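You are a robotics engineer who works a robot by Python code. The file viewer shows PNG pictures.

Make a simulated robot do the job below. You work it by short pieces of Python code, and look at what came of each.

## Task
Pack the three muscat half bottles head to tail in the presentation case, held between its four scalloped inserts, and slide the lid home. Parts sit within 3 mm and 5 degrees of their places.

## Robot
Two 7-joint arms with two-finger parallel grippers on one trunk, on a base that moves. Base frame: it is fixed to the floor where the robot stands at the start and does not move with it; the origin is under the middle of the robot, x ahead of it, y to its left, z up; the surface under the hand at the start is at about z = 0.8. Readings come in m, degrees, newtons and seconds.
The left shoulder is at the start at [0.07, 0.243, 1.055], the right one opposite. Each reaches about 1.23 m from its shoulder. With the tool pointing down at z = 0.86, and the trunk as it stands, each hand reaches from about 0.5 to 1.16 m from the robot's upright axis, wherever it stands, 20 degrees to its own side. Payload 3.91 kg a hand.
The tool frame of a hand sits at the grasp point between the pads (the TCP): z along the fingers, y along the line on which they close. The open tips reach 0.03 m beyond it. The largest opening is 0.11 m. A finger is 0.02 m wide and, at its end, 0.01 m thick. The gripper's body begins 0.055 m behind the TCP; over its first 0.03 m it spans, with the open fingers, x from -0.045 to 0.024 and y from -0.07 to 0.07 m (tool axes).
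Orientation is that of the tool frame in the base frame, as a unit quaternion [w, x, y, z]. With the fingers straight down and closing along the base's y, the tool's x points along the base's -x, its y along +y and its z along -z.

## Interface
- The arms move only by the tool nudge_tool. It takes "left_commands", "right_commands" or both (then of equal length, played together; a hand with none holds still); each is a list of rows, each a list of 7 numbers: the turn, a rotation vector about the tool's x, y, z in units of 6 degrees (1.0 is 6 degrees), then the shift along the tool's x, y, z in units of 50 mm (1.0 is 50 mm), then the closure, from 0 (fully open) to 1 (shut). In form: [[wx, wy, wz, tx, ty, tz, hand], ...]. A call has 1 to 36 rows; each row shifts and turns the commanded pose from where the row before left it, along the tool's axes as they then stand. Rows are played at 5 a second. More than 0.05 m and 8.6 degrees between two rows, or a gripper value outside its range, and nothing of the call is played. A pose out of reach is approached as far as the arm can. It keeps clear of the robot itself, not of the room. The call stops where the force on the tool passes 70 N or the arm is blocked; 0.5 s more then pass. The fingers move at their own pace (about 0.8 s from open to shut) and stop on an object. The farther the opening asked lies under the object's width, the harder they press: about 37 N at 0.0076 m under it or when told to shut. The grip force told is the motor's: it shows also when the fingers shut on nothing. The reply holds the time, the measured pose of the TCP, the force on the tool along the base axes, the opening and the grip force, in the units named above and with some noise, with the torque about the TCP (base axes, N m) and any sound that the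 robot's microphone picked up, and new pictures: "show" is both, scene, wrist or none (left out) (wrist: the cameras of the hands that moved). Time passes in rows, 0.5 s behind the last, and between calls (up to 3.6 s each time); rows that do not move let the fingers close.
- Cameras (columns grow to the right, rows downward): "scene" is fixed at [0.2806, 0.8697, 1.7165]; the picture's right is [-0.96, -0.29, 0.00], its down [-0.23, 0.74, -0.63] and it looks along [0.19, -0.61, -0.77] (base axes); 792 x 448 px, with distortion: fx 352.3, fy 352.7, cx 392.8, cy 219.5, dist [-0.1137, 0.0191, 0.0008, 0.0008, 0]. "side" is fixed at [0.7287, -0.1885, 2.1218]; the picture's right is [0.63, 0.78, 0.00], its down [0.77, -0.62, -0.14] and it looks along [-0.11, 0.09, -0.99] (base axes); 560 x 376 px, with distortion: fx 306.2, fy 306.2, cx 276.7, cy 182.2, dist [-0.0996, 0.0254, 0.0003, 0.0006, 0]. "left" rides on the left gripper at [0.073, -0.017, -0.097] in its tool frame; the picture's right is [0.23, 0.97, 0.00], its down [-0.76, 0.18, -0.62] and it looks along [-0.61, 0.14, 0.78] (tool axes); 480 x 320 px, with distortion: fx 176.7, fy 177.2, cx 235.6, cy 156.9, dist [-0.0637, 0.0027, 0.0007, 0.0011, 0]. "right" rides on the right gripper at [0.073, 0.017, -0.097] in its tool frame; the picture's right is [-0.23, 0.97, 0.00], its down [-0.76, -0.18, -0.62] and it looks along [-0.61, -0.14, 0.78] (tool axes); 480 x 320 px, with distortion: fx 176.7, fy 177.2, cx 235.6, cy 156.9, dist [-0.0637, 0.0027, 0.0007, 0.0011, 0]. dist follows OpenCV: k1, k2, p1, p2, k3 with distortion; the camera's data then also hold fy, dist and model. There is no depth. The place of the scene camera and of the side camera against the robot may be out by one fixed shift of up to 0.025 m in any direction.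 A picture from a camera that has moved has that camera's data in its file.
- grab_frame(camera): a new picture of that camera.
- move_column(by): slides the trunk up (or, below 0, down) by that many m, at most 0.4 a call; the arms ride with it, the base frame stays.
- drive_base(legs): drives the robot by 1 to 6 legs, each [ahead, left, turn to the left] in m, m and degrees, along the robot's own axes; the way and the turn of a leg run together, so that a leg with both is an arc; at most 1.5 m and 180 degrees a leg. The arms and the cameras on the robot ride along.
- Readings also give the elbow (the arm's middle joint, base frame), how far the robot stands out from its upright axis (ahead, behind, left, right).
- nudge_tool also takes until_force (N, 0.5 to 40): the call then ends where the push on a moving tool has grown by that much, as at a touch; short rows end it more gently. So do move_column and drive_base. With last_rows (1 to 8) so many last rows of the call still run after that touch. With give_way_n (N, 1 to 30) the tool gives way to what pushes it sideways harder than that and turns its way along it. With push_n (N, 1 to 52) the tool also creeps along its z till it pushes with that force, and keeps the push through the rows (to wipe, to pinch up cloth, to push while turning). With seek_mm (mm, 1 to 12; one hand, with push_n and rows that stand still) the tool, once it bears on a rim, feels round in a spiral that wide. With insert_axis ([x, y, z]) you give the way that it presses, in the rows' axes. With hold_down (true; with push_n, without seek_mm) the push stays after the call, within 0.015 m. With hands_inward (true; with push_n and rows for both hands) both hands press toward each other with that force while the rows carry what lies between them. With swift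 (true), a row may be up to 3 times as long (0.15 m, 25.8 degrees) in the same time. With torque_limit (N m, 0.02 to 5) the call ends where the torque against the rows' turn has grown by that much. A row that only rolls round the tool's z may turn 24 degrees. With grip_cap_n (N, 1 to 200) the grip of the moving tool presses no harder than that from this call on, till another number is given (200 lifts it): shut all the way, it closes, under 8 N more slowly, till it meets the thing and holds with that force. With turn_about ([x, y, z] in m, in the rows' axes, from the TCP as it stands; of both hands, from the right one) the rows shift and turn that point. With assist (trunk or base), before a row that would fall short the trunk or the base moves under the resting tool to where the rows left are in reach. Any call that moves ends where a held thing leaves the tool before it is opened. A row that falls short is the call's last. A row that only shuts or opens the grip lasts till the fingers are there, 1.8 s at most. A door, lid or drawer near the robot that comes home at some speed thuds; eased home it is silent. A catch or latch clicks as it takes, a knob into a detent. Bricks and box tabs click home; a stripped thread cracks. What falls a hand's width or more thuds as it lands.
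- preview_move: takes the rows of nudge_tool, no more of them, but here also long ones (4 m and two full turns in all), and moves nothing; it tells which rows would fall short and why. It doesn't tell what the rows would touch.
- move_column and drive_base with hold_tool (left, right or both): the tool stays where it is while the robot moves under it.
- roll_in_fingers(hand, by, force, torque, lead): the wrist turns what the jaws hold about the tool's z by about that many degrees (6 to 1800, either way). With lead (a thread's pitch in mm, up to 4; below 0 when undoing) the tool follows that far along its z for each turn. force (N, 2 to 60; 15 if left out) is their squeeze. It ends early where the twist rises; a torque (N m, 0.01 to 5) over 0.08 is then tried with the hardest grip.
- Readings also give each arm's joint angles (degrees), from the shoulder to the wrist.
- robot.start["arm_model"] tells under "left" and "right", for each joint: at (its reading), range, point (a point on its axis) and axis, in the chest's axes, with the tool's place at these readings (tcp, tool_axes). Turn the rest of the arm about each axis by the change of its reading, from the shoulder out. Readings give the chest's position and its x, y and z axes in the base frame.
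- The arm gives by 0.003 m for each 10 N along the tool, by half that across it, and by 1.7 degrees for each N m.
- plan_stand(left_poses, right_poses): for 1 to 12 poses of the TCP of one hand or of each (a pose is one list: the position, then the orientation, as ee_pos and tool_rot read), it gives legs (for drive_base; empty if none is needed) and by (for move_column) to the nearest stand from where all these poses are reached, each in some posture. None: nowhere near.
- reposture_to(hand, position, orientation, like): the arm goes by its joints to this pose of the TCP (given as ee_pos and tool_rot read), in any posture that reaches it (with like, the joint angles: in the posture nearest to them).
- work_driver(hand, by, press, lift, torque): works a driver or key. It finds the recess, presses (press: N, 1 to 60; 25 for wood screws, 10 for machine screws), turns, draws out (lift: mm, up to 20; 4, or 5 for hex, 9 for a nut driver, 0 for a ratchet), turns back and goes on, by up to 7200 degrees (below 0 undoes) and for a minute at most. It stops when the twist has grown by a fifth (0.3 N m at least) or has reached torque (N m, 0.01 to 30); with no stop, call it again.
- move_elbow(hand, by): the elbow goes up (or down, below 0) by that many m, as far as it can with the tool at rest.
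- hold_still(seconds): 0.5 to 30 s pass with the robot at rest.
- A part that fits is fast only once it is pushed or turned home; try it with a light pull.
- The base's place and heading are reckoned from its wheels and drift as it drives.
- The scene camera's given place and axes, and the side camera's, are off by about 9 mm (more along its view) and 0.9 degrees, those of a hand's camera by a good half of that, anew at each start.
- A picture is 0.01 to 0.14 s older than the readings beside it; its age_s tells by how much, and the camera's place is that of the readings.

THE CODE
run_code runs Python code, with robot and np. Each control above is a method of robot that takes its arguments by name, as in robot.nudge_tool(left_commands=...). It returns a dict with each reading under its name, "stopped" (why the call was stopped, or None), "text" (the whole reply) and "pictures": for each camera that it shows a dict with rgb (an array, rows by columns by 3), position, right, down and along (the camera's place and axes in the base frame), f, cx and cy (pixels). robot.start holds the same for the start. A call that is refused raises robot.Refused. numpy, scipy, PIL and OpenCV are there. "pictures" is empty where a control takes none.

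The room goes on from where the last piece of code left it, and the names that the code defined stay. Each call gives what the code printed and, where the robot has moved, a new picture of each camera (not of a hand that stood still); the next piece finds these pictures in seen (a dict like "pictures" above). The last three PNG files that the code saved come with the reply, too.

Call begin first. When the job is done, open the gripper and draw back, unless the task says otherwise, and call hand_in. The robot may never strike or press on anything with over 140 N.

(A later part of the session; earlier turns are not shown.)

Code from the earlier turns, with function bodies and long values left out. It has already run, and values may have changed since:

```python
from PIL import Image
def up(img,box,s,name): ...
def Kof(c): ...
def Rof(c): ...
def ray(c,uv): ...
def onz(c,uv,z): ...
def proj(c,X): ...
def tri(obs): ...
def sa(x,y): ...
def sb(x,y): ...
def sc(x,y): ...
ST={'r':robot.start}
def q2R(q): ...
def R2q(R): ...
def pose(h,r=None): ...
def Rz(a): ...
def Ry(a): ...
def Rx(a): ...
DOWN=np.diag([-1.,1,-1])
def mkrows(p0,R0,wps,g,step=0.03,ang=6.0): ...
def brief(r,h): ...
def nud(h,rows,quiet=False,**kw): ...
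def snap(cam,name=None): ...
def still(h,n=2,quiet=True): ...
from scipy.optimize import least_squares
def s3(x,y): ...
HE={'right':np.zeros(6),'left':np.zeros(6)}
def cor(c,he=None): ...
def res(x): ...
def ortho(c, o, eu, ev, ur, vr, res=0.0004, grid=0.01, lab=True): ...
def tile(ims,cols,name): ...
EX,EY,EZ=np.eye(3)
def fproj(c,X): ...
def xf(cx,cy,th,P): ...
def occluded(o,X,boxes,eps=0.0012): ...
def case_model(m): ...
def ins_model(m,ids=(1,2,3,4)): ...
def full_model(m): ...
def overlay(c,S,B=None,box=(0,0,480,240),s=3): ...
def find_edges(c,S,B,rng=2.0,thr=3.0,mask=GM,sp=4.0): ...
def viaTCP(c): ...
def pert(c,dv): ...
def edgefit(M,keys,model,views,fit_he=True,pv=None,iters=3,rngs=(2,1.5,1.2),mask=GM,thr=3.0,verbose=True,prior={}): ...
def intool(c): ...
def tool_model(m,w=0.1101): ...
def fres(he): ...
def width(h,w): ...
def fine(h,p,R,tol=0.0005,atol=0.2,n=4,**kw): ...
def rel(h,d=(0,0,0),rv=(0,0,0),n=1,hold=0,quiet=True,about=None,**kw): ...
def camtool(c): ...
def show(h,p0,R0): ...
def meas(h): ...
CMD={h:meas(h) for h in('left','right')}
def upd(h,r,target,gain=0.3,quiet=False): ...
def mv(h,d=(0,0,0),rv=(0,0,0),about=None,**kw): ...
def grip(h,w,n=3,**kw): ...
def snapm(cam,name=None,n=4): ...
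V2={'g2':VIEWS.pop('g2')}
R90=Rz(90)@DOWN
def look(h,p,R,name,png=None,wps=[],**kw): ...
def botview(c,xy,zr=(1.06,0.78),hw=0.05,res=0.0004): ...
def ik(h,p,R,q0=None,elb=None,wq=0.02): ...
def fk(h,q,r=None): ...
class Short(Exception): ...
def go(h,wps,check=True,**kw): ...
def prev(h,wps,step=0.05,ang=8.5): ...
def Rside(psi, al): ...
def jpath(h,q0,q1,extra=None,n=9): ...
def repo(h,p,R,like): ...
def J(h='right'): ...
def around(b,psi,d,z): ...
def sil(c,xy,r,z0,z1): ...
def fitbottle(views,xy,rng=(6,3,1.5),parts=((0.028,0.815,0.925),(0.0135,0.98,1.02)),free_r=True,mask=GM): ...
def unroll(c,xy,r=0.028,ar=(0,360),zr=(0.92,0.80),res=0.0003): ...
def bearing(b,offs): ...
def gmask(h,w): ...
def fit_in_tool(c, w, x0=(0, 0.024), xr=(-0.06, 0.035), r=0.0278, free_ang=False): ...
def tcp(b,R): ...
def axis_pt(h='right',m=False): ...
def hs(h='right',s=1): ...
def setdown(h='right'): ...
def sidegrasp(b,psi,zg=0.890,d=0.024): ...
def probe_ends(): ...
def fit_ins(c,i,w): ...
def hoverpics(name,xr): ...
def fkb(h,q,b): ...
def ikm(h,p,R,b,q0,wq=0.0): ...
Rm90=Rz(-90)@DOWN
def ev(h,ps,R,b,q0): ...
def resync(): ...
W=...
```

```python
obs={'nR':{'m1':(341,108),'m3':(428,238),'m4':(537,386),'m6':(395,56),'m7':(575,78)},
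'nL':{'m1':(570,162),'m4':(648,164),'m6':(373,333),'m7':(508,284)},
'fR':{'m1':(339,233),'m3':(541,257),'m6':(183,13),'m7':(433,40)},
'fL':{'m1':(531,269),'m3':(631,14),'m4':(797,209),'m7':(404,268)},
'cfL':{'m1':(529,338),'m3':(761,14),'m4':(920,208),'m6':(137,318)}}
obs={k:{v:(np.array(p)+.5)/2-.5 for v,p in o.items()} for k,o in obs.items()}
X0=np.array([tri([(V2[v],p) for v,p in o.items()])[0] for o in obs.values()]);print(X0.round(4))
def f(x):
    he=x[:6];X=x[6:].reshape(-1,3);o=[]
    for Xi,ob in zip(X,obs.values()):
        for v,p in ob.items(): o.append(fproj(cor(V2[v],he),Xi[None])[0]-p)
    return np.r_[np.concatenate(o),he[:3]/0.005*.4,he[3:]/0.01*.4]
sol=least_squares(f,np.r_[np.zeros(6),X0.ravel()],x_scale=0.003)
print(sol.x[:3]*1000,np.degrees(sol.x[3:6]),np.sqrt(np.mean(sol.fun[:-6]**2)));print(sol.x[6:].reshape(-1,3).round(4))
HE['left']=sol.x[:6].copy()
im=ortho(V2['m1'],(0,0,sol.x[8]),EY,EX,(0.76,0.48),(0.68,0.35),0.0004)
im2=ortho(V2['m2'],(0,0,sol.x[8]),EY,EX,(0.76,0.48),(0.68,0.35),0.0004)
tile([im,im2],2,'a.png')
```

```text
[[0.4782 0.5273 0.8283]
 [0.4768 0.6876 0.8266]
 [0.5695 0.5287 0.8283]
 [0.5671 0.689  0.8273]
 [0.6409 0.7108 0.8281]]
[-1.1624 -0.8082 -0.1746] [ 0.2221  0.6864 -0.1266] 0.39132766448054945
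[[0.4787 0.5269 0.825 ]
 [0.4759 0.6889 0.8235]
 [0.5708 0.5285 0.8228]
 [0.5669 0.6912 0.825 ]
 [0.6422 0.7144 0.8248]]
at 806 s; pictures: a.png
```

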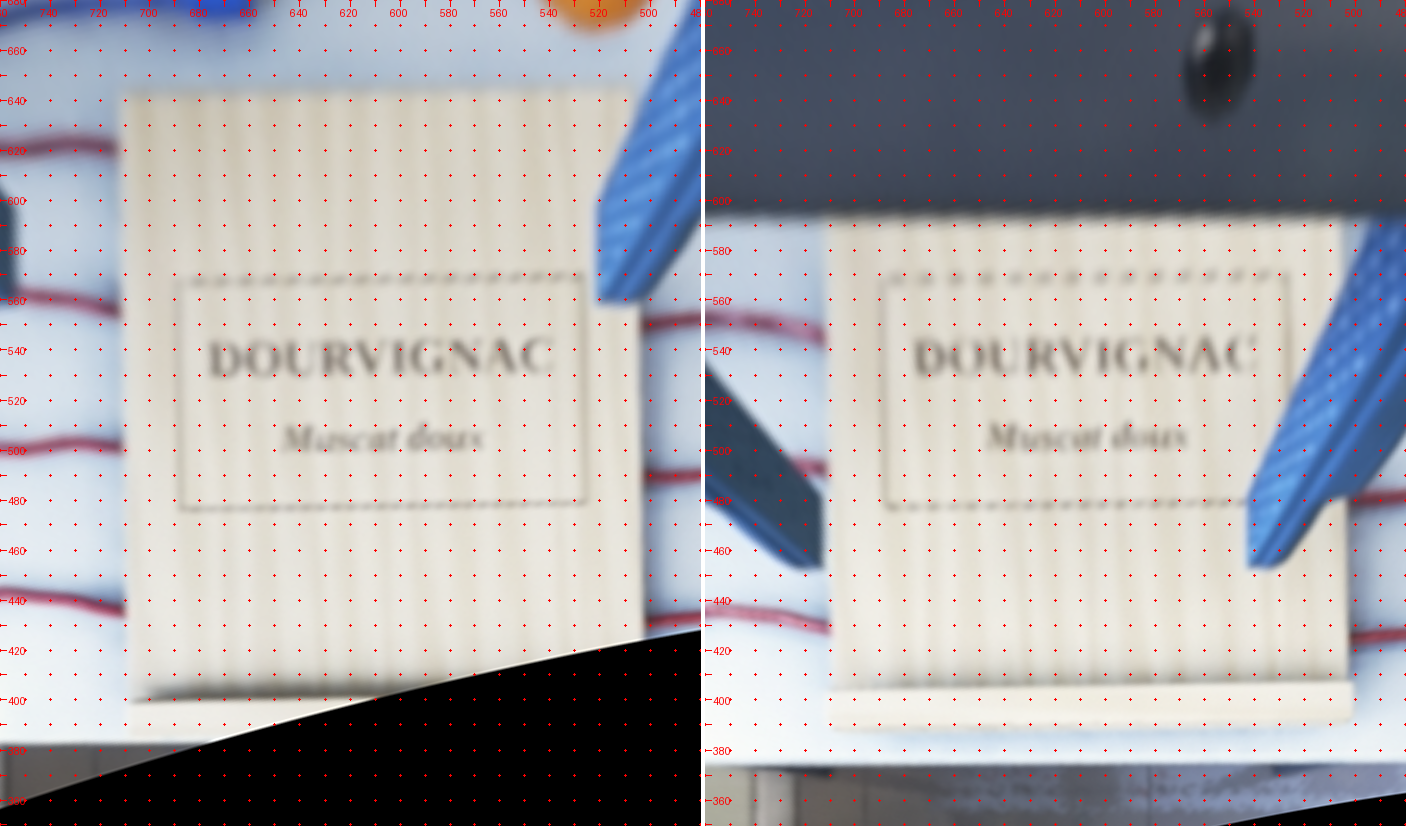

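```python
def lid_local(m):
    L=m['Ll'];W=m['Wl']/2;tb=m['tb'];cw=m['cw'];ch=m['ch'];cl=m['cl']/2;S={}
    for s,n in((1,'L'),(-1,'R')):
        S['side'+n]=((0.015,s*W,0),(L,s*W,0))
        S['cend'+n]=((0,s*cl,ch),(cw,s*cl,ch))
        S['cv'+n]=((0,s*cl,0),(0,s*cl,ch))
    S['front']=((L,-W,0),(L,W,0));S['rearB']=((0,-W,-tb),(0,W,-tb));S['rearT']=((0,-cl,0),(0,cl,0))
    S['c0']=((0,-cl,ch),(0,cl,ch));S['c1']=((cw,-cl,ch),(cw,cl,ch))
    return S
def lid_model(m):
    f=(m['x0'],m['y0'],m['th']);z=m['zt']
    S={k:xf(*f,np.array(v)+[0,0,z]) for k,v in lid_local(m).items()}
    B=[(*f,(0,-m['Wl']/2,z-m['tb']),(m['Ll'],m['Wl']/2,z)),(*f,(0,-m['cl']/2,z),(m['cw'],m['cl']/2,z+m['ch']))]
    return S,B
LM=dict(x0=0.389,y0=0.606,th=np.radians(0.9),Ll=0.255,Wl=0.207,zt=0.8245,tb=0.005,cw=0.012,ch=0.012,cl=0.196)
S,B=lid_model(LM)
tile([overlay(V2[k],S,B,(0,0,480,240),2) for k in('m2','m3','m4','m5','m6','m7')],2,'a.png')
```

```text
at 806 s; pictures: a.png
```

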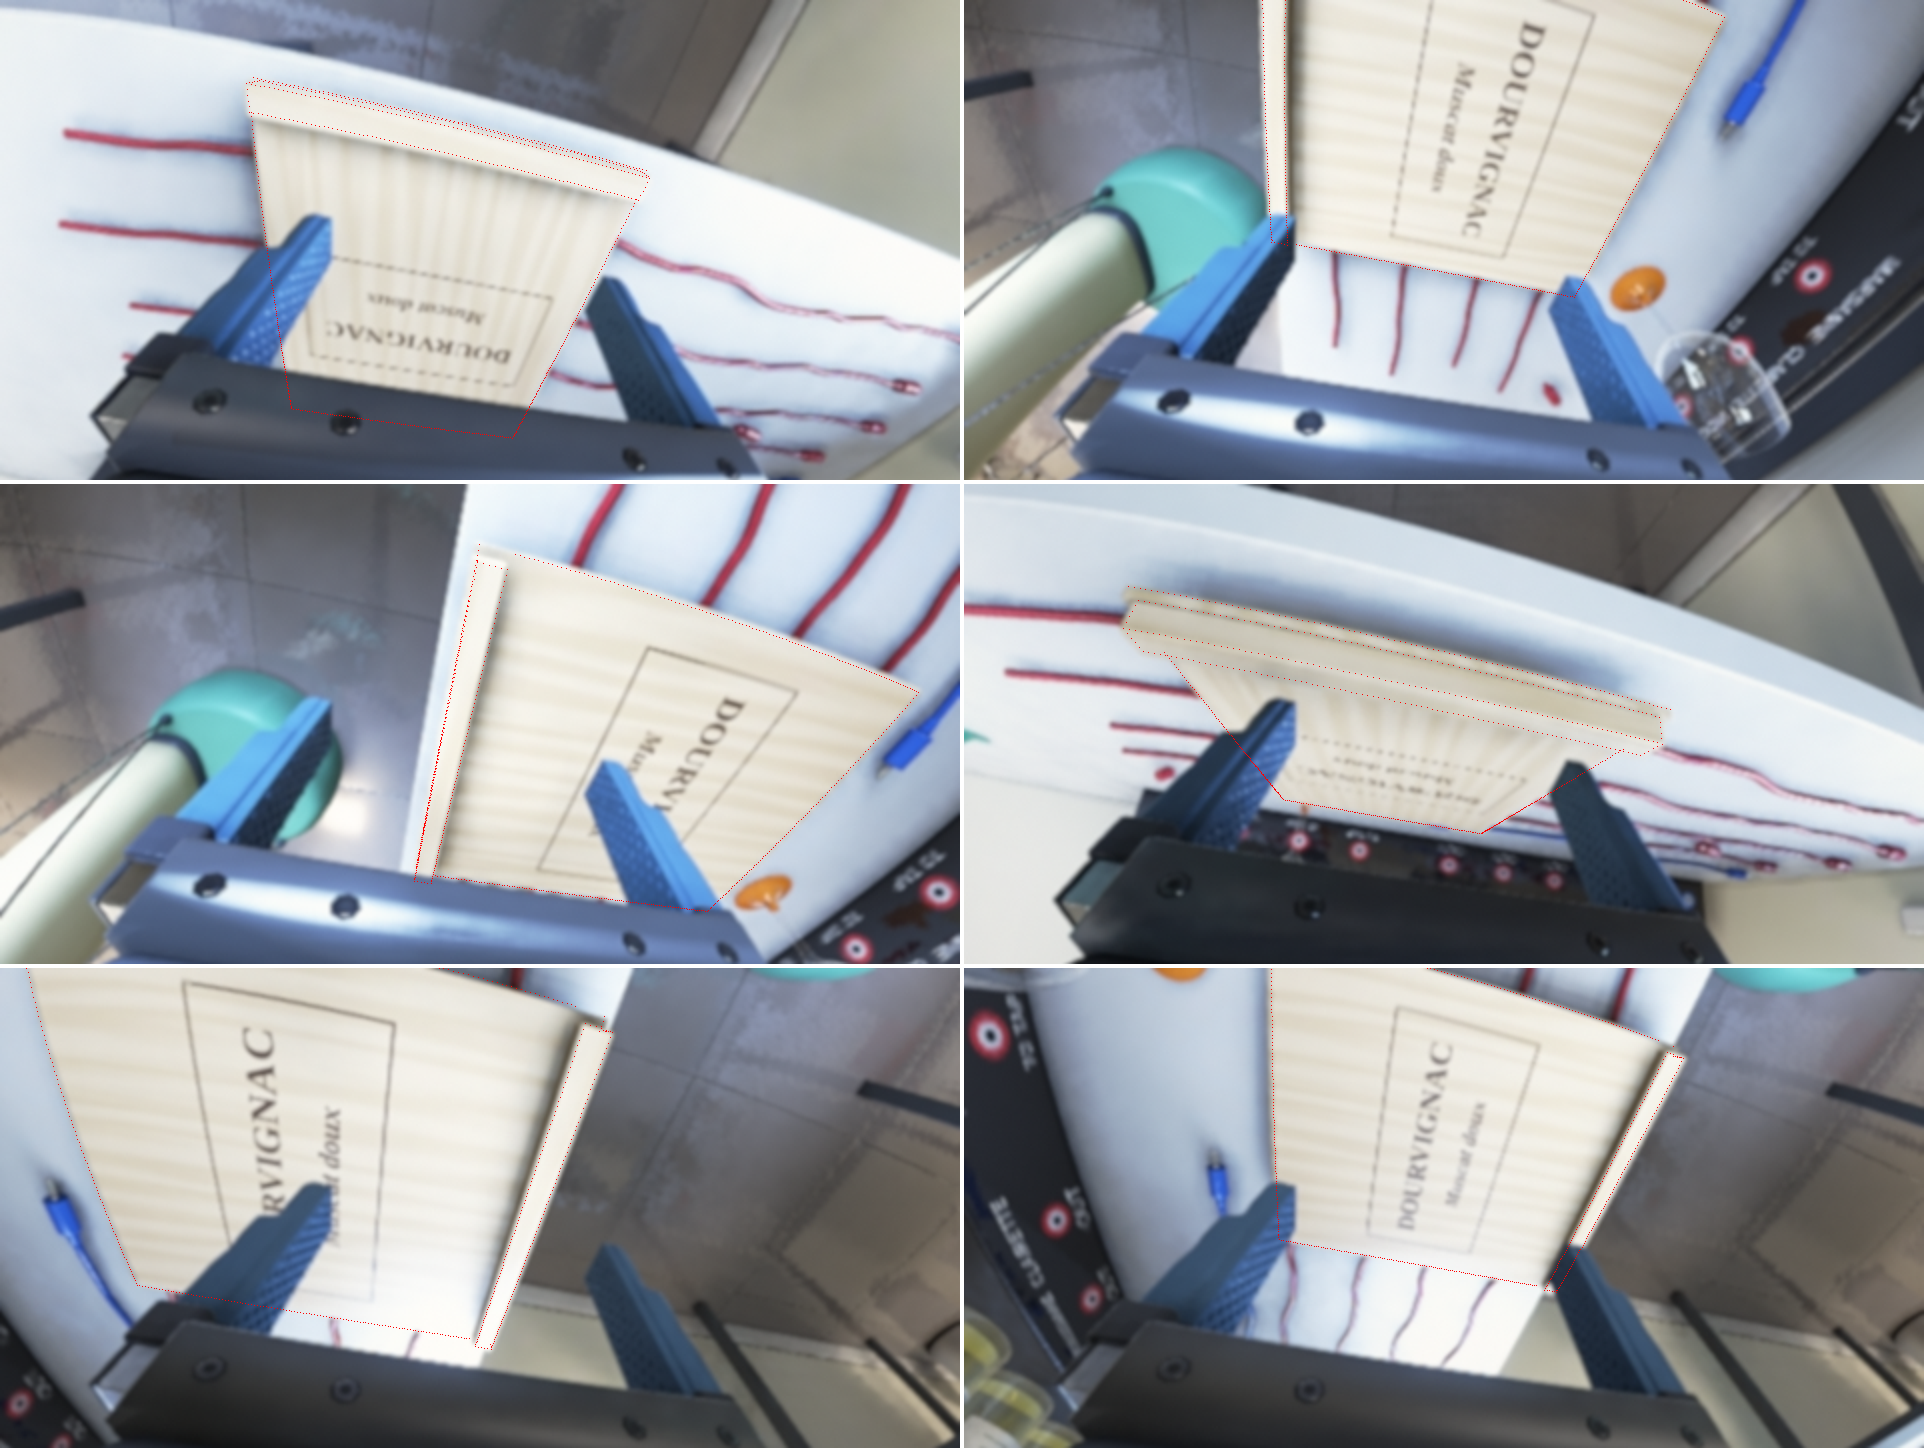

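```python
def lid_model2(m):
    S,B=lid_model(m)
    for k in('rearT','cvL','cvR'): S.pop(k)
    return S,B
gmL=gmask('left',0.11)
LM2,he,DV=edgefit(LM,list(LM),lid_model2,{k:V2[k] for k in('m1','m2','m3','m4','m5','m6','m7')},fit_he=True,pv=(0.0007,0.15),rngs=(2.5,2,1.5),mask=gmL,prior={'tb':0.002})
HE['left']=he
```

```text
rms {'m1': (105, 0.3), 'm2': (178, 0.21), 'm3': (117, 0.21), 'm4': (207, 0.23), 'm5': (189, 0.3), 'm6': (146, 0.21), 'm7': (110, 0.28)} med 0.142
{'x0': 387.45, 'y0': 607.61, 'th': 0.38, 'Ll': 258.51, 'Wl': 208.9, 'zt': 823.07, 'tb': 4.74, 'cw': 14.25, 'ch': 12.27, 'cl': 199.92}
he [ 2.452  -0.9551 -0.9406] [0.1867 0.0018 0.0988]
[[-0.09  0.1   0.3   0.05 -0.14 -0.01]
 [-0.02  0.07  0.11  0.05  0.24  0.  ]
 [-0.12 -0.57  0.27 -0.08 -0.02 -0.02]
 [ 0.11  0.21  0.48  0.03  0.04 -0.17]
 [ 0.08 -0.12 -0.4   0.02  0.16  0.08]
 [ 0.15  0.18 -0.3   0.01 -0.23  0.07]
 [-0.11 -0.1  -1.64  0.04 -0.06  0.01]]
at 806 s; pictures: none, as the robot has not moved
```

```python
LM=LM2
Rl=Rz(0.6)@Rm90
grip('left',0.036,1)
go('left',[((0.42,0.61,0.95),DOWN),((0.3945,0.6076,0.92),Rl)],hold=2)
go('left',[((0.3945,0.6076,0.875),Rl)],step=0.012,hold=2)
go('left',[((0.3945,0.6076,0.8545),Rl)],step=0.004,hold=2,until_force=2)
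hs('left',0.6)
c=snapm('left','m8');S,B=lid_model(LM);overlay(c,S,B,(0,0,480,240),3).save('a.png')
```

```text
err [ 0.4 -0.8 -0.1] [-0.17  0.05 -0.06] [807s] left p=[0.5309 0.5996 0.9902] z=[-0.    -0.003 -1.   ] y=[-1.     0.003 -0.   ] F=[0.9, 0.4, -0.2] T=[-0.05, -0.01, 0.02] w=0.0356 gf=0.1 stop=None
err [ 0.8 -0.  -0.4] [-0.01  0.04 -0.39] [813s] left p=[0.3959 0.6079 0.9202] z=[-0.001 -0.001 -1.   ] y=[ 1.     0.004 -0.001] F=[0.3, 0.9, -1.3] T=[0.01, 0.0, 0.01] w=0.0356 gf=0.1 stop=None
err [-0.3 -0.  -0.6] [-0.01  0.13 -0.22] [815s] left p=[0.3942 0.6077 0.8747] z=[-0.003 -0.    -1.   ] y=[ 1.     0.006 -0.003] F=[0.4, 0.8, 0.5] T=[0.03, 0.01, 0.0] w=0.0356 gf=0.1 stop=None
[817s] left p=[0.394  0.6076 0.8543] z=[ 0.  0. -1.] y=[1.    0.004 0.   ] F=[-0.3, -0.8, 0.4] T=[-0.04, 0.03, 0.0] w=0.0356 gf=0.0 stop=stopped in row 8 (left hand): the force on the tool changed by as much as was asked; the commanded pose now lies on the row's line, as far along as the tool got
   >> stopped in row 8 (left hand): the force on the tool changed by as much as was asked; the commanded pose now lies on the row's line, as far along as the tool got
[817s] left p=[0.3942 0.6072 0.8544] z=[ 0.  0. -1.] y=[1.    0.004 0.   ] F=[-0.5, -0.4, -0.6] T=[0.0, 0.01, -0.01] w=0.0356 gf=0.1 stop=None
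at 817 s; pictures: scene, left, side, a.png
```

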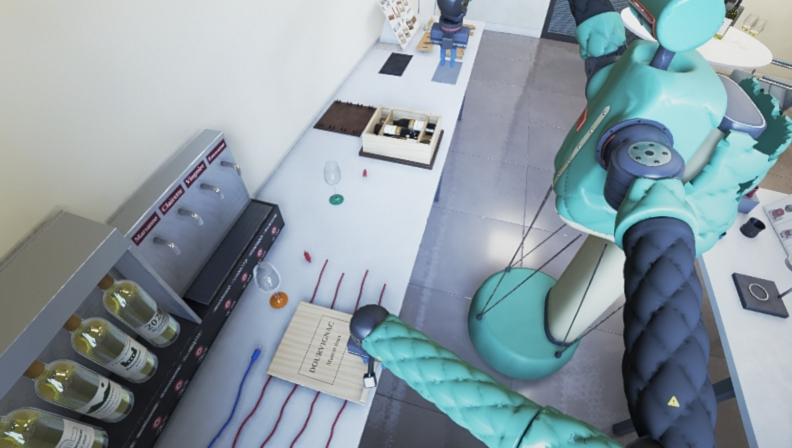

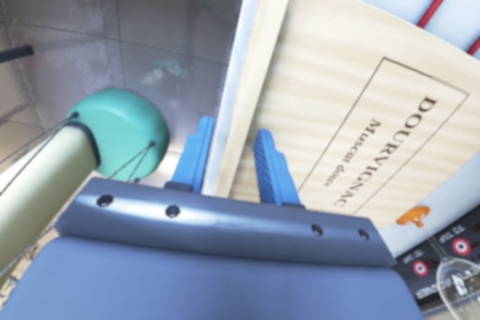

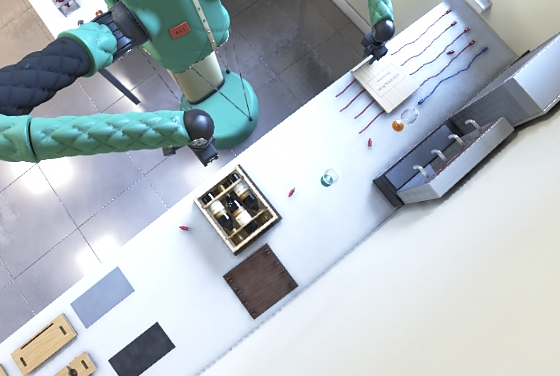

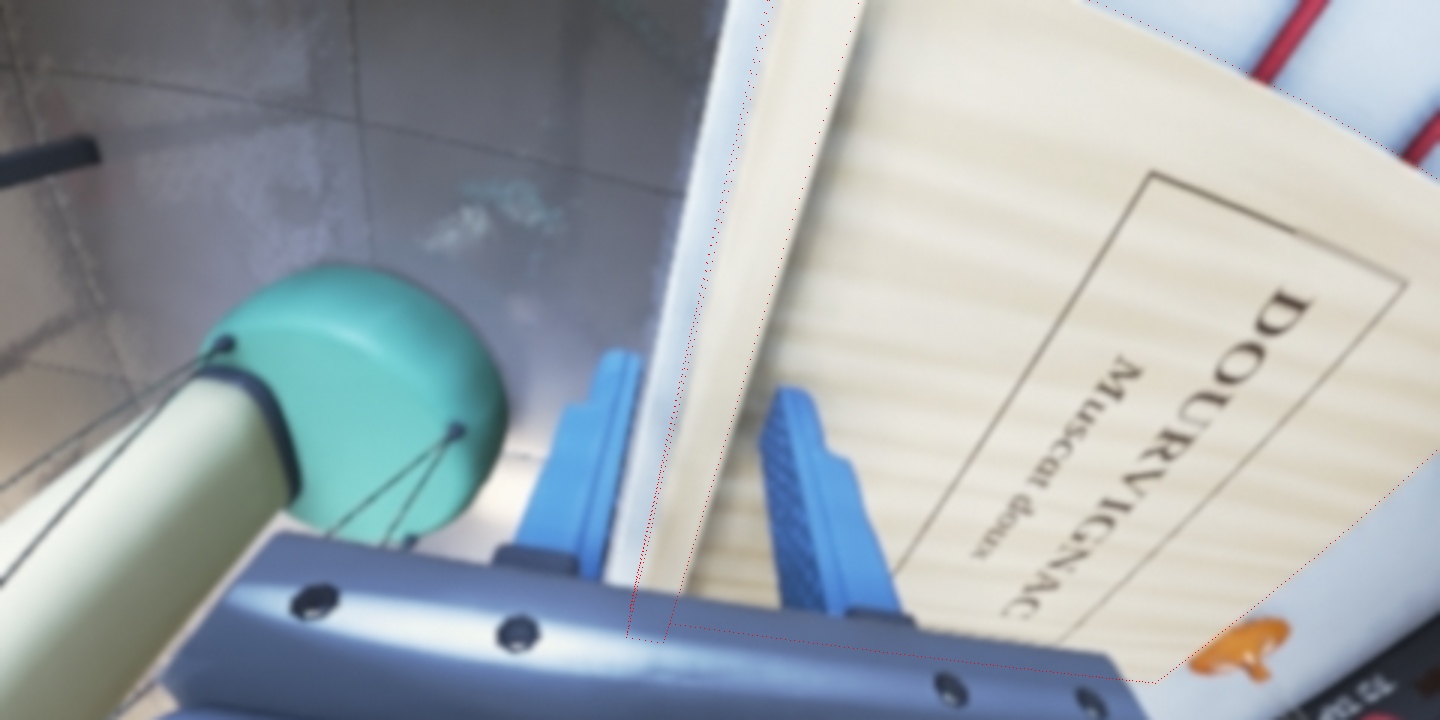

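```python
go('left',[((0.3946,0.6076,0.8545),Rl)],hold=1)
grip('left',0.019,2)
grip('left',0.0,4); hs('left',0.6)
snapm('left','m9')
mv('left',(0,0,0.006),step=0.002,hold=2); hs('left',1.0)
snapm('left','m10')
tile([overlay(V2[k],S,B,(0,0,480,240),3) for k in('m9','m10')],1,'a.png')
```

```text
err [1.7 0.6 0.2] [ 0.03 -0.02 -0.31] [818s] left p=[0.3966 0.6085 0.8554] z=[ 0.  0. -1.] y=[1.    0.004 0.   ] F=[0.8, -0.1, -0.5] T=[0.0, 0.01, 0.03] w=0.0356 gf=0.0 stop=None
err [0.8 0.1 1.1] [-0.09  0.04  0.29] [819s] left p=[0.3958 0.6085 0.8553] z=[-0.001 -0.001 -1.   ] y=[ 1.     0.014 -0.001] F=[0.8, 0.7, 0.1] T=[-0.02, 0.0, -0.01] w=0.0196 gf=0.0 stop=None
err [ 0.9 -0.3  0.3] [-0.11  0.2   0.32] [820s] left p=[0.396 0.608 0.855] z=[-0.004 -0.001 -1.   ] y=[ 1.     0.014 -0.004] F=[-0.2, 1.1, 0.7] T=[0.02, 0.08, 0.01] w=0.0135 gf=36.7 stop=None
[821s] left p=[0.396 0.608 0.855] z=[-0.004 -0.001 -1.   ] y=[ 1.     0.014 -0.004] F=[-0.9, 0.8, 0.2] T=[-0.02, 0.01, 0.01] w=0.0135 gf=36.9 stop=None
err [-0.9  0.1 -0. ] [-0.16  0.44  0.34] [822s] left p=[0.3942 0.6085 0.8602] z=[-0.008 -0.003 -1.   ] y=[ 1.     0.014 -0.009] F=[-1.3, -0.2, -1.8] T=[0.0, 0.17, 0.0] w=0.0135 gf=36.9 stop=None
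[823s] left p=[0.3944 0.6081 0.8606] z=[-0.006 -0.    -1.   ] y=[ 1.     0.014 -0.006] F=[0.1, 0.0, -2.6] T=[0.0, 0.2, 0.01] w=0.0135 gf=36.6 stop=None
at 823 s; pictures: scene, left, side, a.png
```

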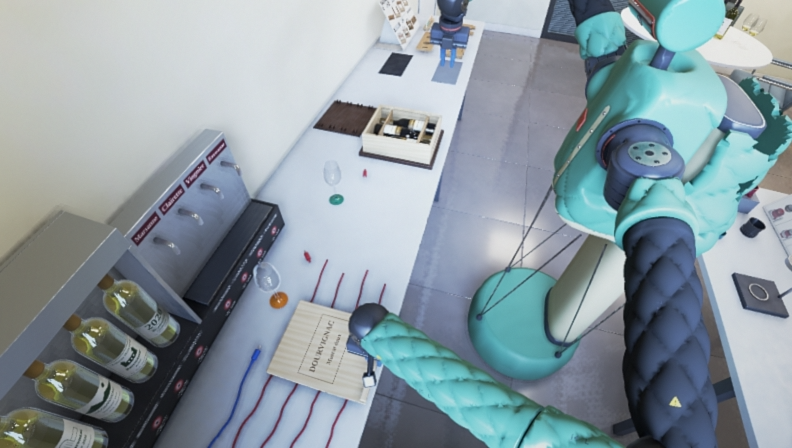

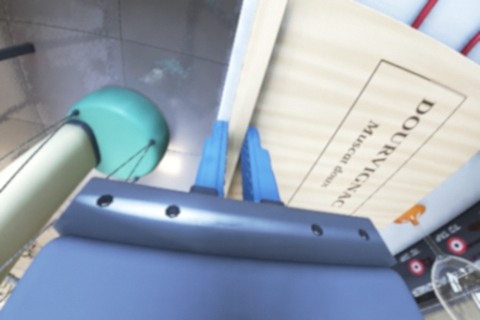

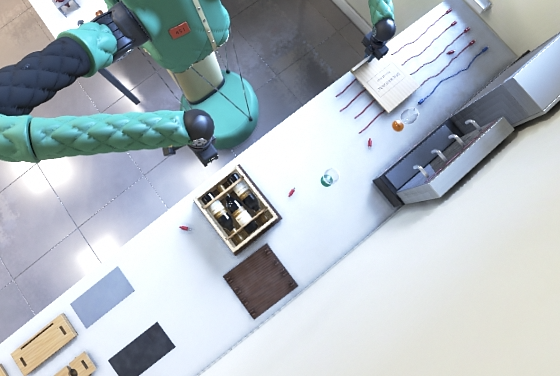

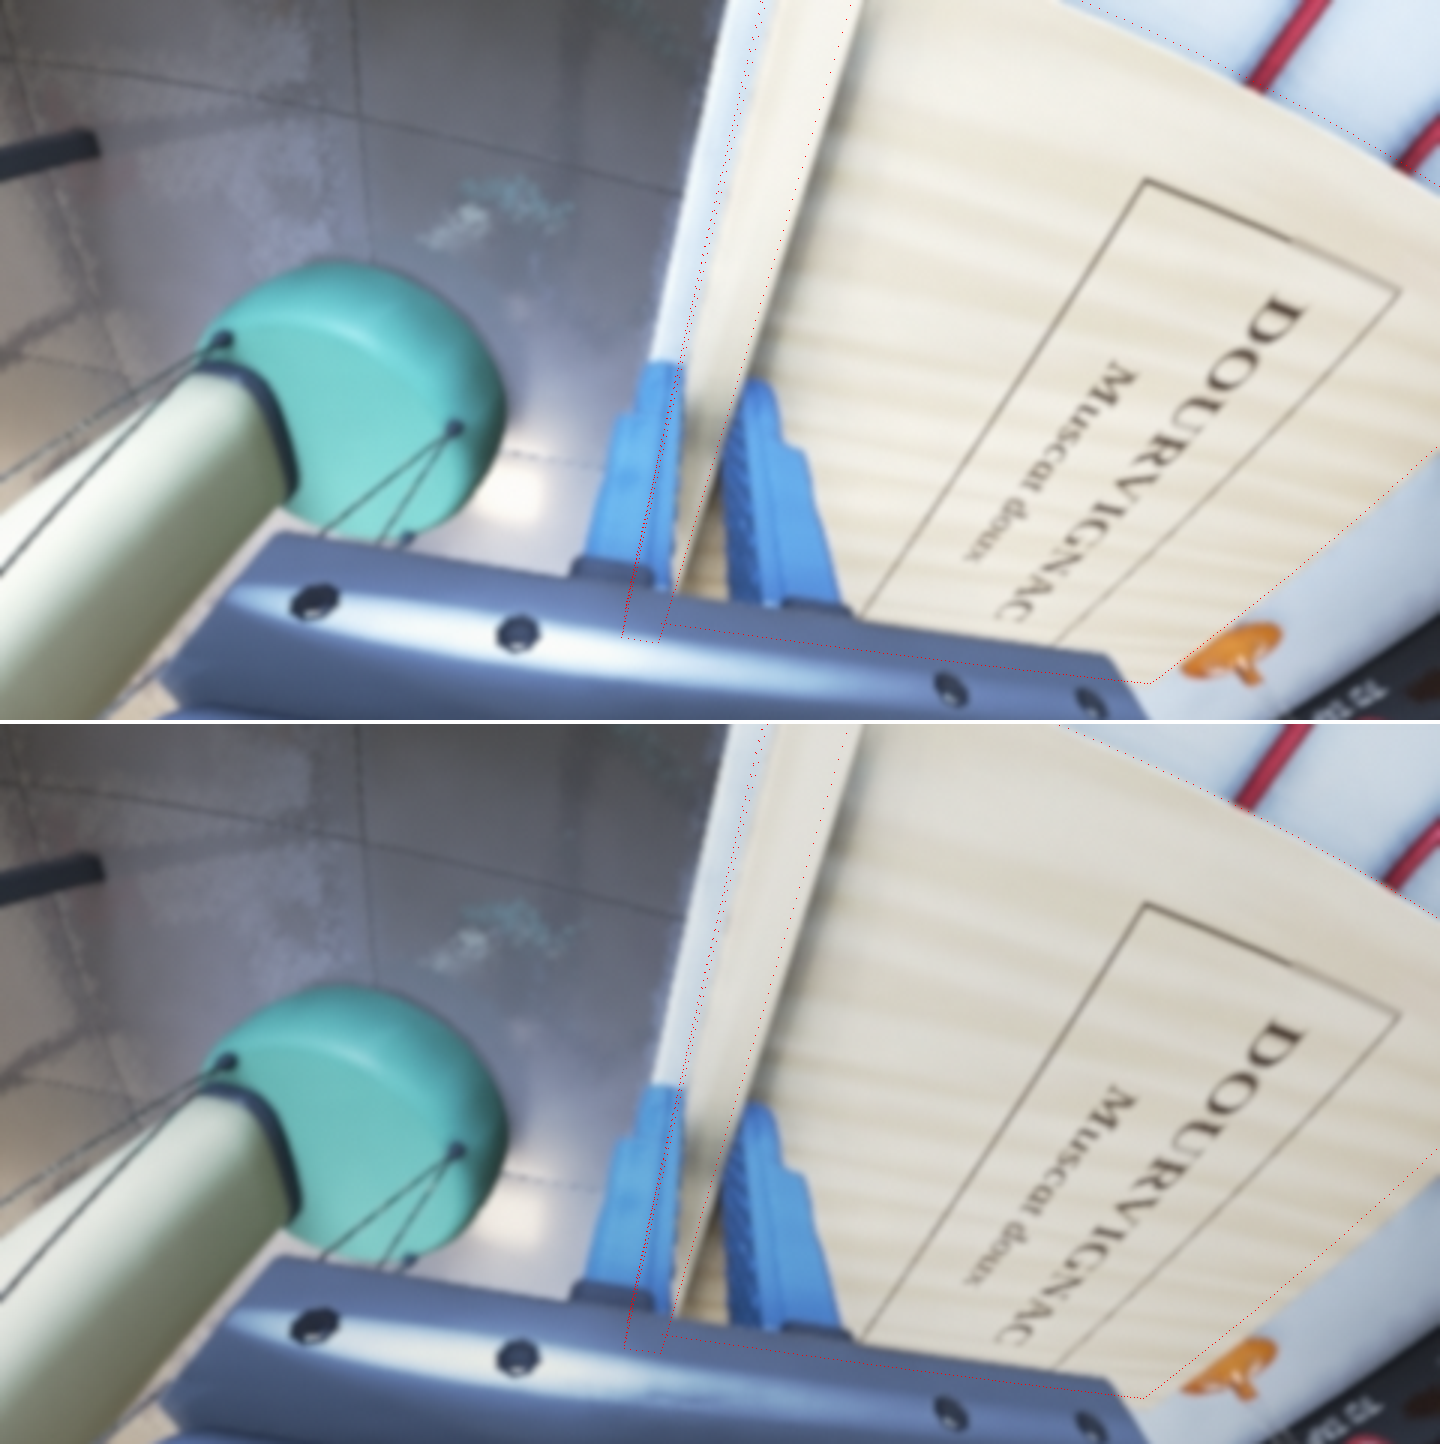

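```python
go('left',[((0.3945,0.608,0.89),Rl)],step=0.006)
go('left',[((0.375,0.608,0.96),Rl),((0.375,0.608,1.06),Rl)],step=0.012,hold=2)
hs('left',2.0)
snapm('left','m11')
tile([Image.fromarray(V2[k]['rgb']).crop((200,0,480,240)).resize((840,720),Image.BICUBIC) for k in('m9','m11')],2,'a.png')
print(ST['r']['left_joint angles'],ST['r']['stands out'])
```

```text
err [-0.2 -0.8  0.3] [0.1  0.07 0.26] [824s] left p=[0.3945 0.6074 0.8906] z=[-0.001  0.001 -1.   ] y=[ 1.     0.014 -0.001] F=[-0.2, -0.1, -1.5] T=[-0.02, 0.2, 0.0] w=0.0135 gf=37.5 stop=None
err [-1.6  0.1  0.7] [ 0.17 -0.05 -0.15] [828s] left p=[0.3737 0.6084 1.0611] z=[-0.     0.003 -1.   ] y=[1.    0.008 0.   ] F=[-0.3, -0.4, -0.9] T=[0.01, 0.17, -0.04] w=0.0135 gf=37.2 stop=None
[830s] left p=[0.3738 0.6083 1.061 ] z=[-0.001  0.004 -1.   ] y=[ 1.     0.008 -0.001] F=[-0.1, 0.1, -1.5] T=[0.03, 0.17, 0.0] w=0.0135 gf=36.7 stop=None
[82.0, 96.4, -81.9, 121.6, 90.4, -89.4, -64.3] [0.622, 0.27, 0.867, 0.694]
at 830 s; pictures: scene, left, side, a.png
```

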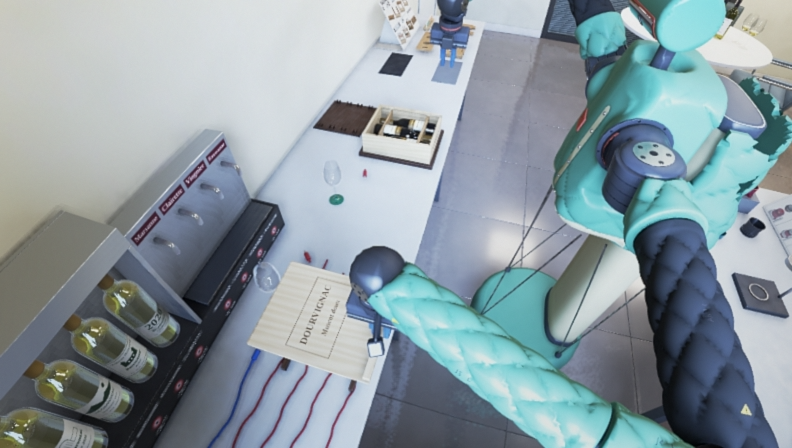

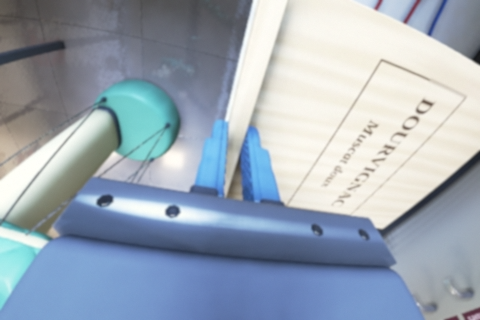

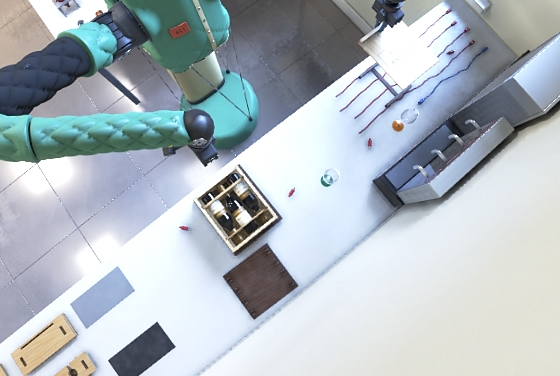

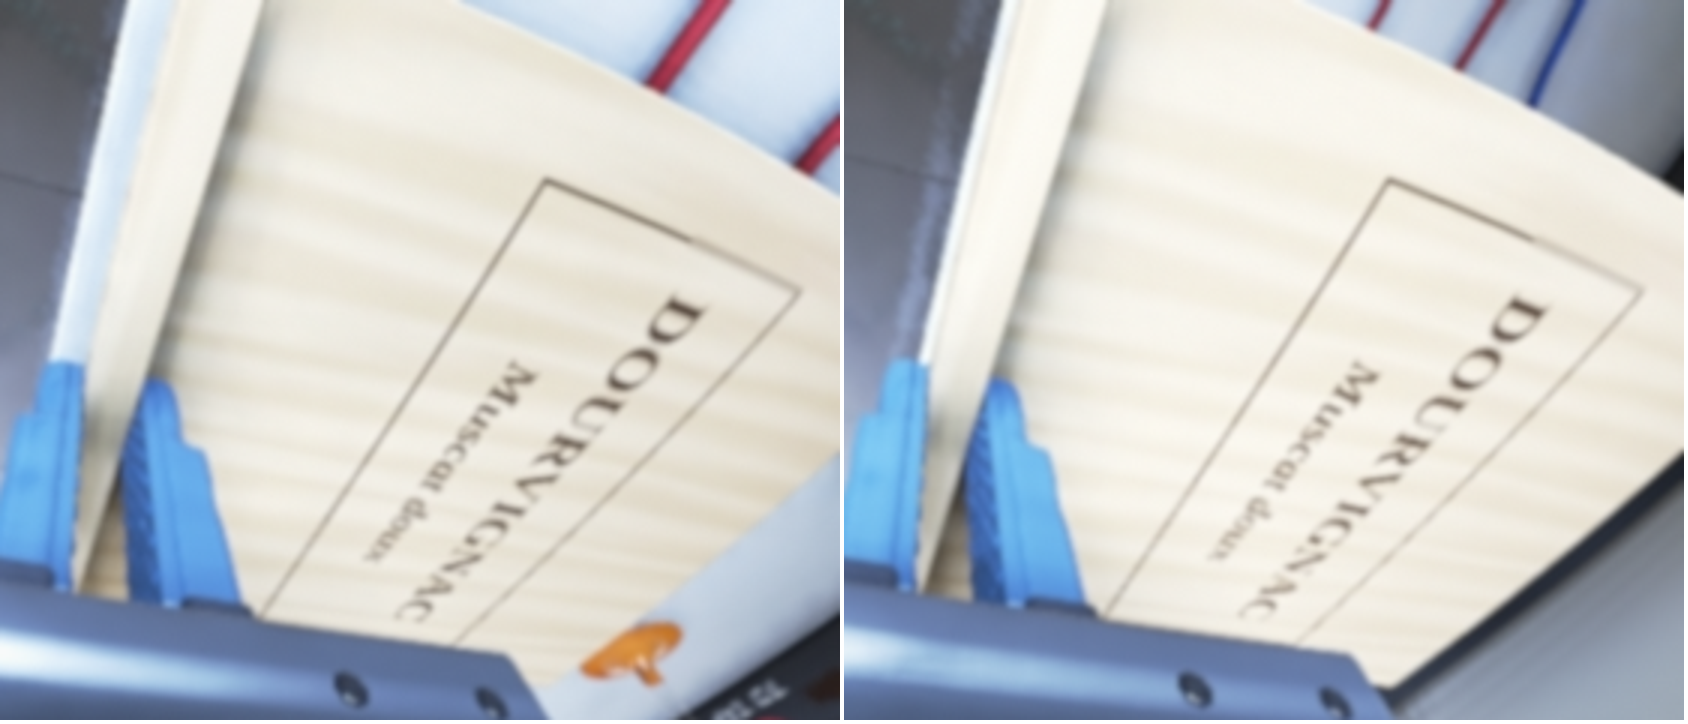

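```python
print(ST['r']['left_elbow'])
ST['r']=robot.drive_base(legs=[[0,-0.87,0]]);resync()
print([l for l in ST['r']['text'].split('\n') if not l.startswith(('left_','right_'))])
```

```text
[-0.0974, 0.7833, 1.2593]
base [-0.1527, -0.8561, -0.0] chest [-0.1435, -0.8561, 1.2492] out [0.622, 0.27, 0.864, 0.697] stopped None
left [ 0.3705 -0.2483  1.061 ] [81.9, 96.5, -82.0, 121.5, 90.4, -89.3, -64.5] [-0.1054, -0.0722, 1.2584]
right [ 0.4154 -1.0913  1.2088] [-33.4, 135.9, 43.4, 129.8, 114.1, -77.9, -24.9] [0.1666, -1.4512, 1.5772]
['clock: 834.5', 'trunk travel left (down, up): [-0.695, 0.245]', 'robot x, y, heading: [-0.1527, -0.8561, -0.0]', 'stands out: [0.622, 0.27, 0.864, 0.697]', 'chest position: [-0.1435, -0.8561, 1.2492]', 'chest axes: [[1.0, 0.0026, -0.0059], [-0.0026, 1.0, 0.0002], [0.0059, -0.0002, 1.0]]']
at 835 s; pictures: scene, right, left, side
```

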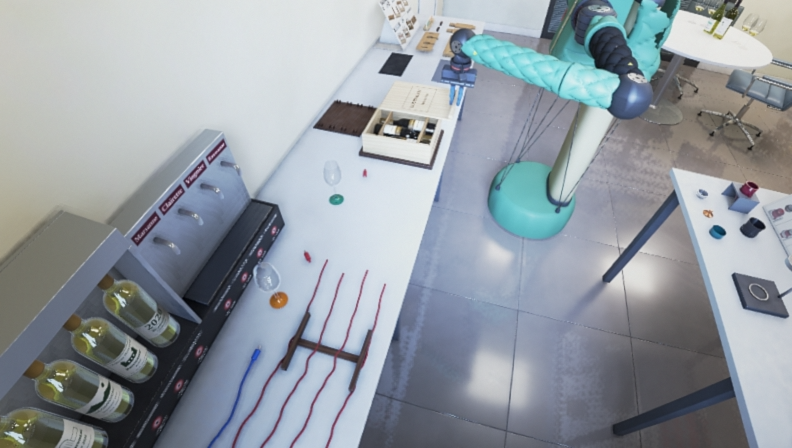

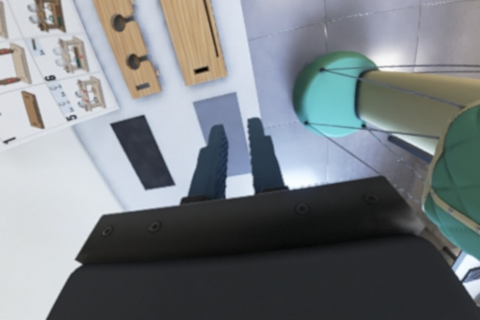

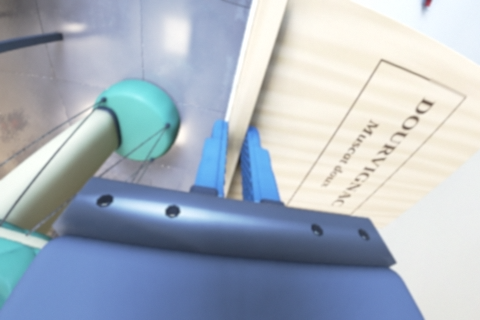

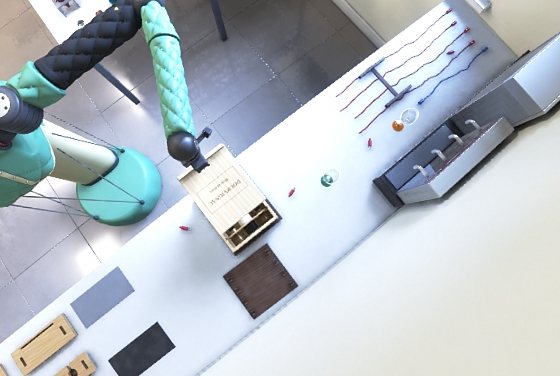

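```python
ST['r']=robot.drive_base(legs=[[-0.11,0,0],[0,0,30]],hold_tool='left');resync()
print([l for l in ST['r']['text'].split('\n') if not l.startswith(('left_','right_'))])
print(CMD['left'][1].round(3),CMD['right'][1].round(3))
```

```text
base [-0.2615, -0.8551, 29.5] chest [-0.2493, -0.8503, 1.2481] out [0.912, 0.27, 0.662, 0.698] stopped None
left [ 0.3774 -0.2551  1.0609] [85.3, 41.5, -82.1, 93.1, 86.2, -94.4, -68.5] [-0.1082, -0.1114, 1.2176]
right [ 0.3469 -0.7839  1.2088] [-32.9, 135.7, 43.5, 130.2, 114.3, -78.1, -24.7] [0.3072, -1.2269, 1.574]
['clock: 841.7', 'trunk travel left (down, up): [-0.693, 0.247]', 'robot x, y, heading: [-0.2615, -0.8551, 29.5]', 'stands out: [0.912, 0.27, 0.662, 0.698]', 'chest position: [-0.2493, -0.8503, 1.2481]', 'chest axes: [[0.8702, 0.4927, -0.0094], [-0.4927, 0.8702, -0.0002], [0.0081, 0.0047, 1.0]]']
[[ 0.001  1.     0.006]
 [ 1.    -0.001  0.   ]
 [ 0.     0.006 -1.   ]] [[ 0.481 -0.871  0.1  ]
 [-0.853 -0.491 -0.179]
 [ 0.205  0.    -0.979]]
at 842 s; pictures: scene, right, left, side
```

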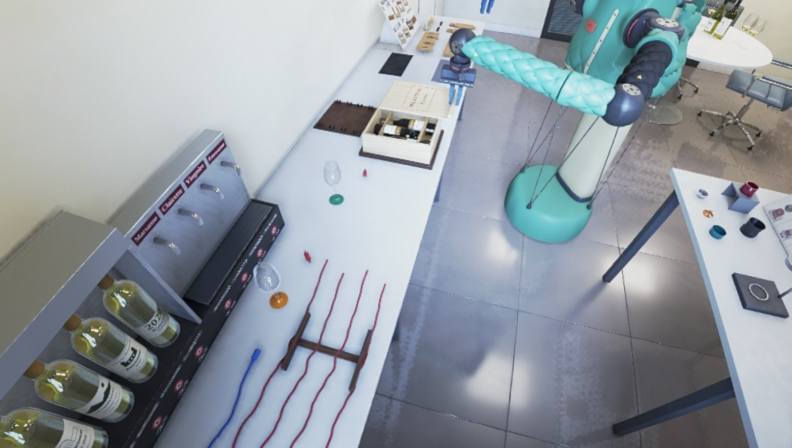

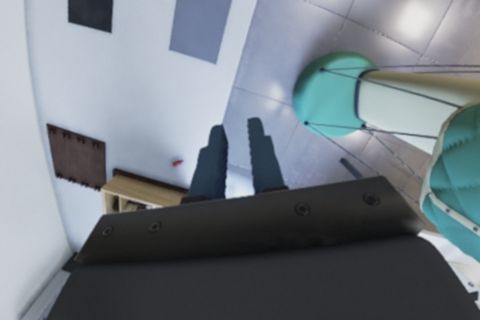

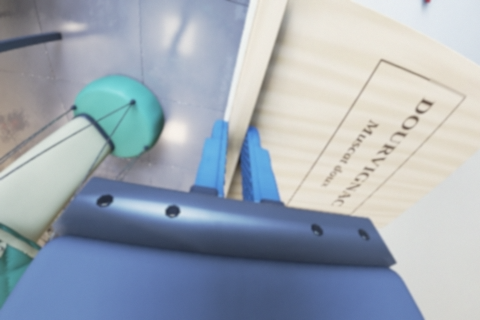

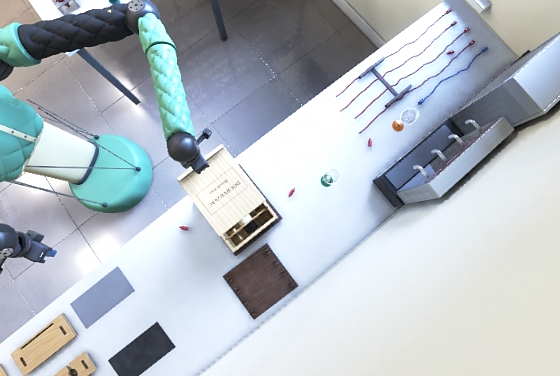

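```python
prev('left',[((0.12,-0.275,1.04),Rm90),((0.12,-0.275,0.925),Rm90),((0.44,-0.275,0.925),Rm90)])
go('left',[((0.12,-0.275,1.04),Rm90),((0.12,-0.275,0.925),Rm90)],step=0.016,hold=2)
print(ST['r']['left_joint angles'],ST['r']['left_elbow'],ST['r']['chest position'])
CMD['right']=meas('right')
prev('right',[((0.45,-0.50,1.08),R90),((0.52,-0.30,1.02),R90),((0.45,-0.33,0.95),R90)])
```

```text
16 every row is in reach
err [-0.9  1.2 -1.8] [ 0.06  0.07 -0.1 ] [847s] left p=[ 0.1196 -0.2737  0.9234] z=[-0.001  0.001 -1.   ] y=[ 1.    -0.001 -0.001] F=[0.7, -0.1, -2.3] T=[-0.02, 0.15, 0.02] w=0.0135 gf=36.3 stop=None
[74.8, 65.7, -87.9, 123.4, 77.9, -83.6, -61.4] [-0.3361, -0.0729, 1.1849] [-0.2519, -0.8497, 1.2484]
15 right hand would fall short: row 6, 7, 8, 9, 10, 11, 12 (row 6: joint 1, 2 at its end (1 is at the shoulder); short by 0.036 m and 3.0 degrees; another posture of the arm reaches the last pose; with assist the robot looks for a place from which the rows are in reach)
at 847 s; pictures: scene, left, side
```

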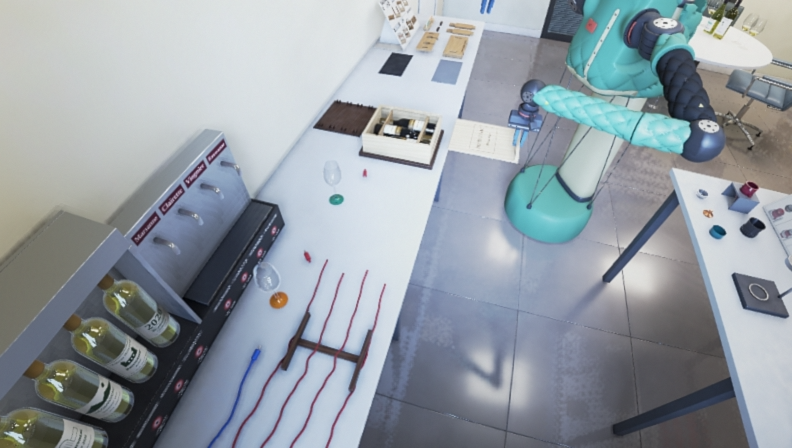

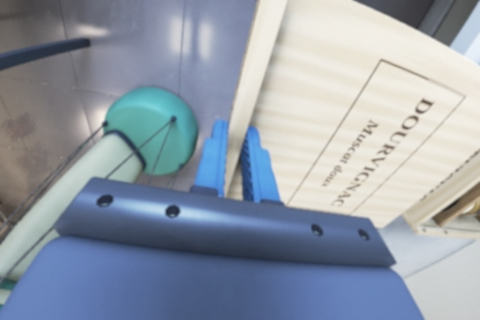

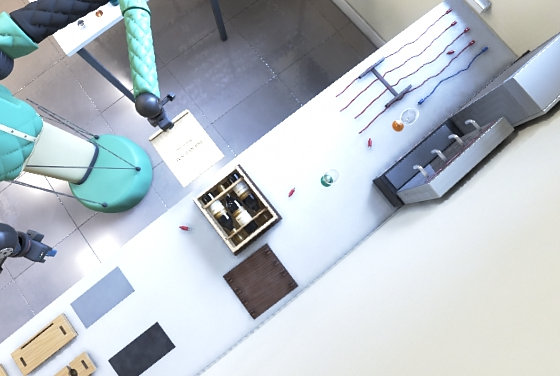

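```python
bb=(ST['r']['chest position'][0],ST['r']['chest position'][1],29.5,ST['r']['chest position'][2])
q0=np.array(ST['r']['right_joint angles']);print(q0)
ps=[(0.45,-0.60,1.12),(0.52,-0.30,1.02),(0.45,-0.33,0.95)]
for sd in (q0,[75,65,88,110,-80,-80,60],[75,65,-88,110,80,-80,-60],[145,66,-134,98,110,-95,24],[26,112,-22,115,106,-72,16],[0,60,0,90,90,-90,0]):
    print(sd)
    for o in ev('right',ps,R90,bb,np.array(sd,float)): print('   ',o)
```

```text
[-33.1 135.8  43.4 130.  114.2 -78.1 -24.8]
[-33.1 135.8  43.4 130.  114.2 -78.1 -24.8]
    (array([-60., 145.,  57., 106., 111., -70.,  -0.]), np.float64(0.1), 2, array([ 0.41, -1.07,  1.47]))
    (array([-66., 147.,  58., 100., 106., -49.,  -2.]), np.float64(248.0), 0, array([ 0.43, -1.05,  1.43]))
    (array([-66., 147.,  54., 106., 103., -45.,   4.]), np.float64(241.7), 0, array([ 0.43, -1.05,  1.43]))
[75, 65, 88, 110, -80, -80, 60]
    (array([134., -23., 147., 127., -70., -55., 172.]), np.float64(305.3), 0, array([ 0.16, -0.67,  1.58]))
    (array([104., -23., 147.,  75., -48., -41., 172.]), np.float64(445.2), 0, array([ 0.26, -0.62,  1.34]))
    (array([104., -23., 147.,  87., -56., -56., 172.]), np.float64(445.0), 0, array([ 0.26, -0.62,  1.35]))
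[75, 65, -88, 110, 80, -80, -60]
    (array([ 109.,   39., -109.,  106.,  103.,  -80.,    3.]), np.float64(0.0), 35, array([ 0.44, -1.09,  1.39]))
    (array([  94.,    6., -104.,   58.,  101.,  -81.,  -10.]), np.float64(0.0), 29, array([ 0.4 , -0.78,  1.28]))
    (array([  90.,   10., -104.,   72.,   95.,  -77.,    1.]), np.float64(0.0), 33, array([ 0.42, -0.82,  1.25]))
[145, 66, -134, 98, 110, -95, 24]
    (array([ 110.,   39., -109.,  106.,  103.,  -80.,    3.]), np.float64(0.0), 35, array([ 0.44, -1.09,  1.39]))
    (array([  94.,    6., -104.,   58.,  101.,  -81.,  -10.]), np.float64(0.0), 29, array([ 0.4 , -0.78,  1.28]))
    (array([  90.,   10., -104.,   72.,   95.,  -77.,    1.]), np.float64(0.0), 33, array([ 0.42, -0.82,  1.25]))
[26, 112, -22, 115, 106, -72, 16]
    (array([-60., 145.,  57., 106., 111., -70.,  -0.]), np.float64(0.1), 2, array([ 0.41, -1.07,  1.47]))
    (array([-66., 147.,  58., 100., 106., -49.,  -2.]), np.float64(248.0), 0, array([ 0.43, -1.05,  1.43]))
    (array([-66., 147.,  54., 106., 103., -45.,   4.]), np.float64(241.7), 0, array([ 0.43, -1.05,  1.43]))
[0, 60, 0, 90, 90, -90, 0]
    (array([ 108.,   39., -107.,  106.,  102.,  -81.,    3.]), np.float64(0.0), 34, array([ 0.44, -1.1 ,  1.38]))
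    (array([  94.,    6., -104.,   58.,  101.,  -81.,  -10.]), np.float64(0.0), 29, array([ 0.4 , -0.78,  1.28]))
    (array([  90.,   10., -104.,   72.,   95.,  -77.,    1.]), np.float64(0.0), 33, array([ 0.42, -0.82,  1.25]))
at 847 s; pictures: none, as the robot has not moved
```

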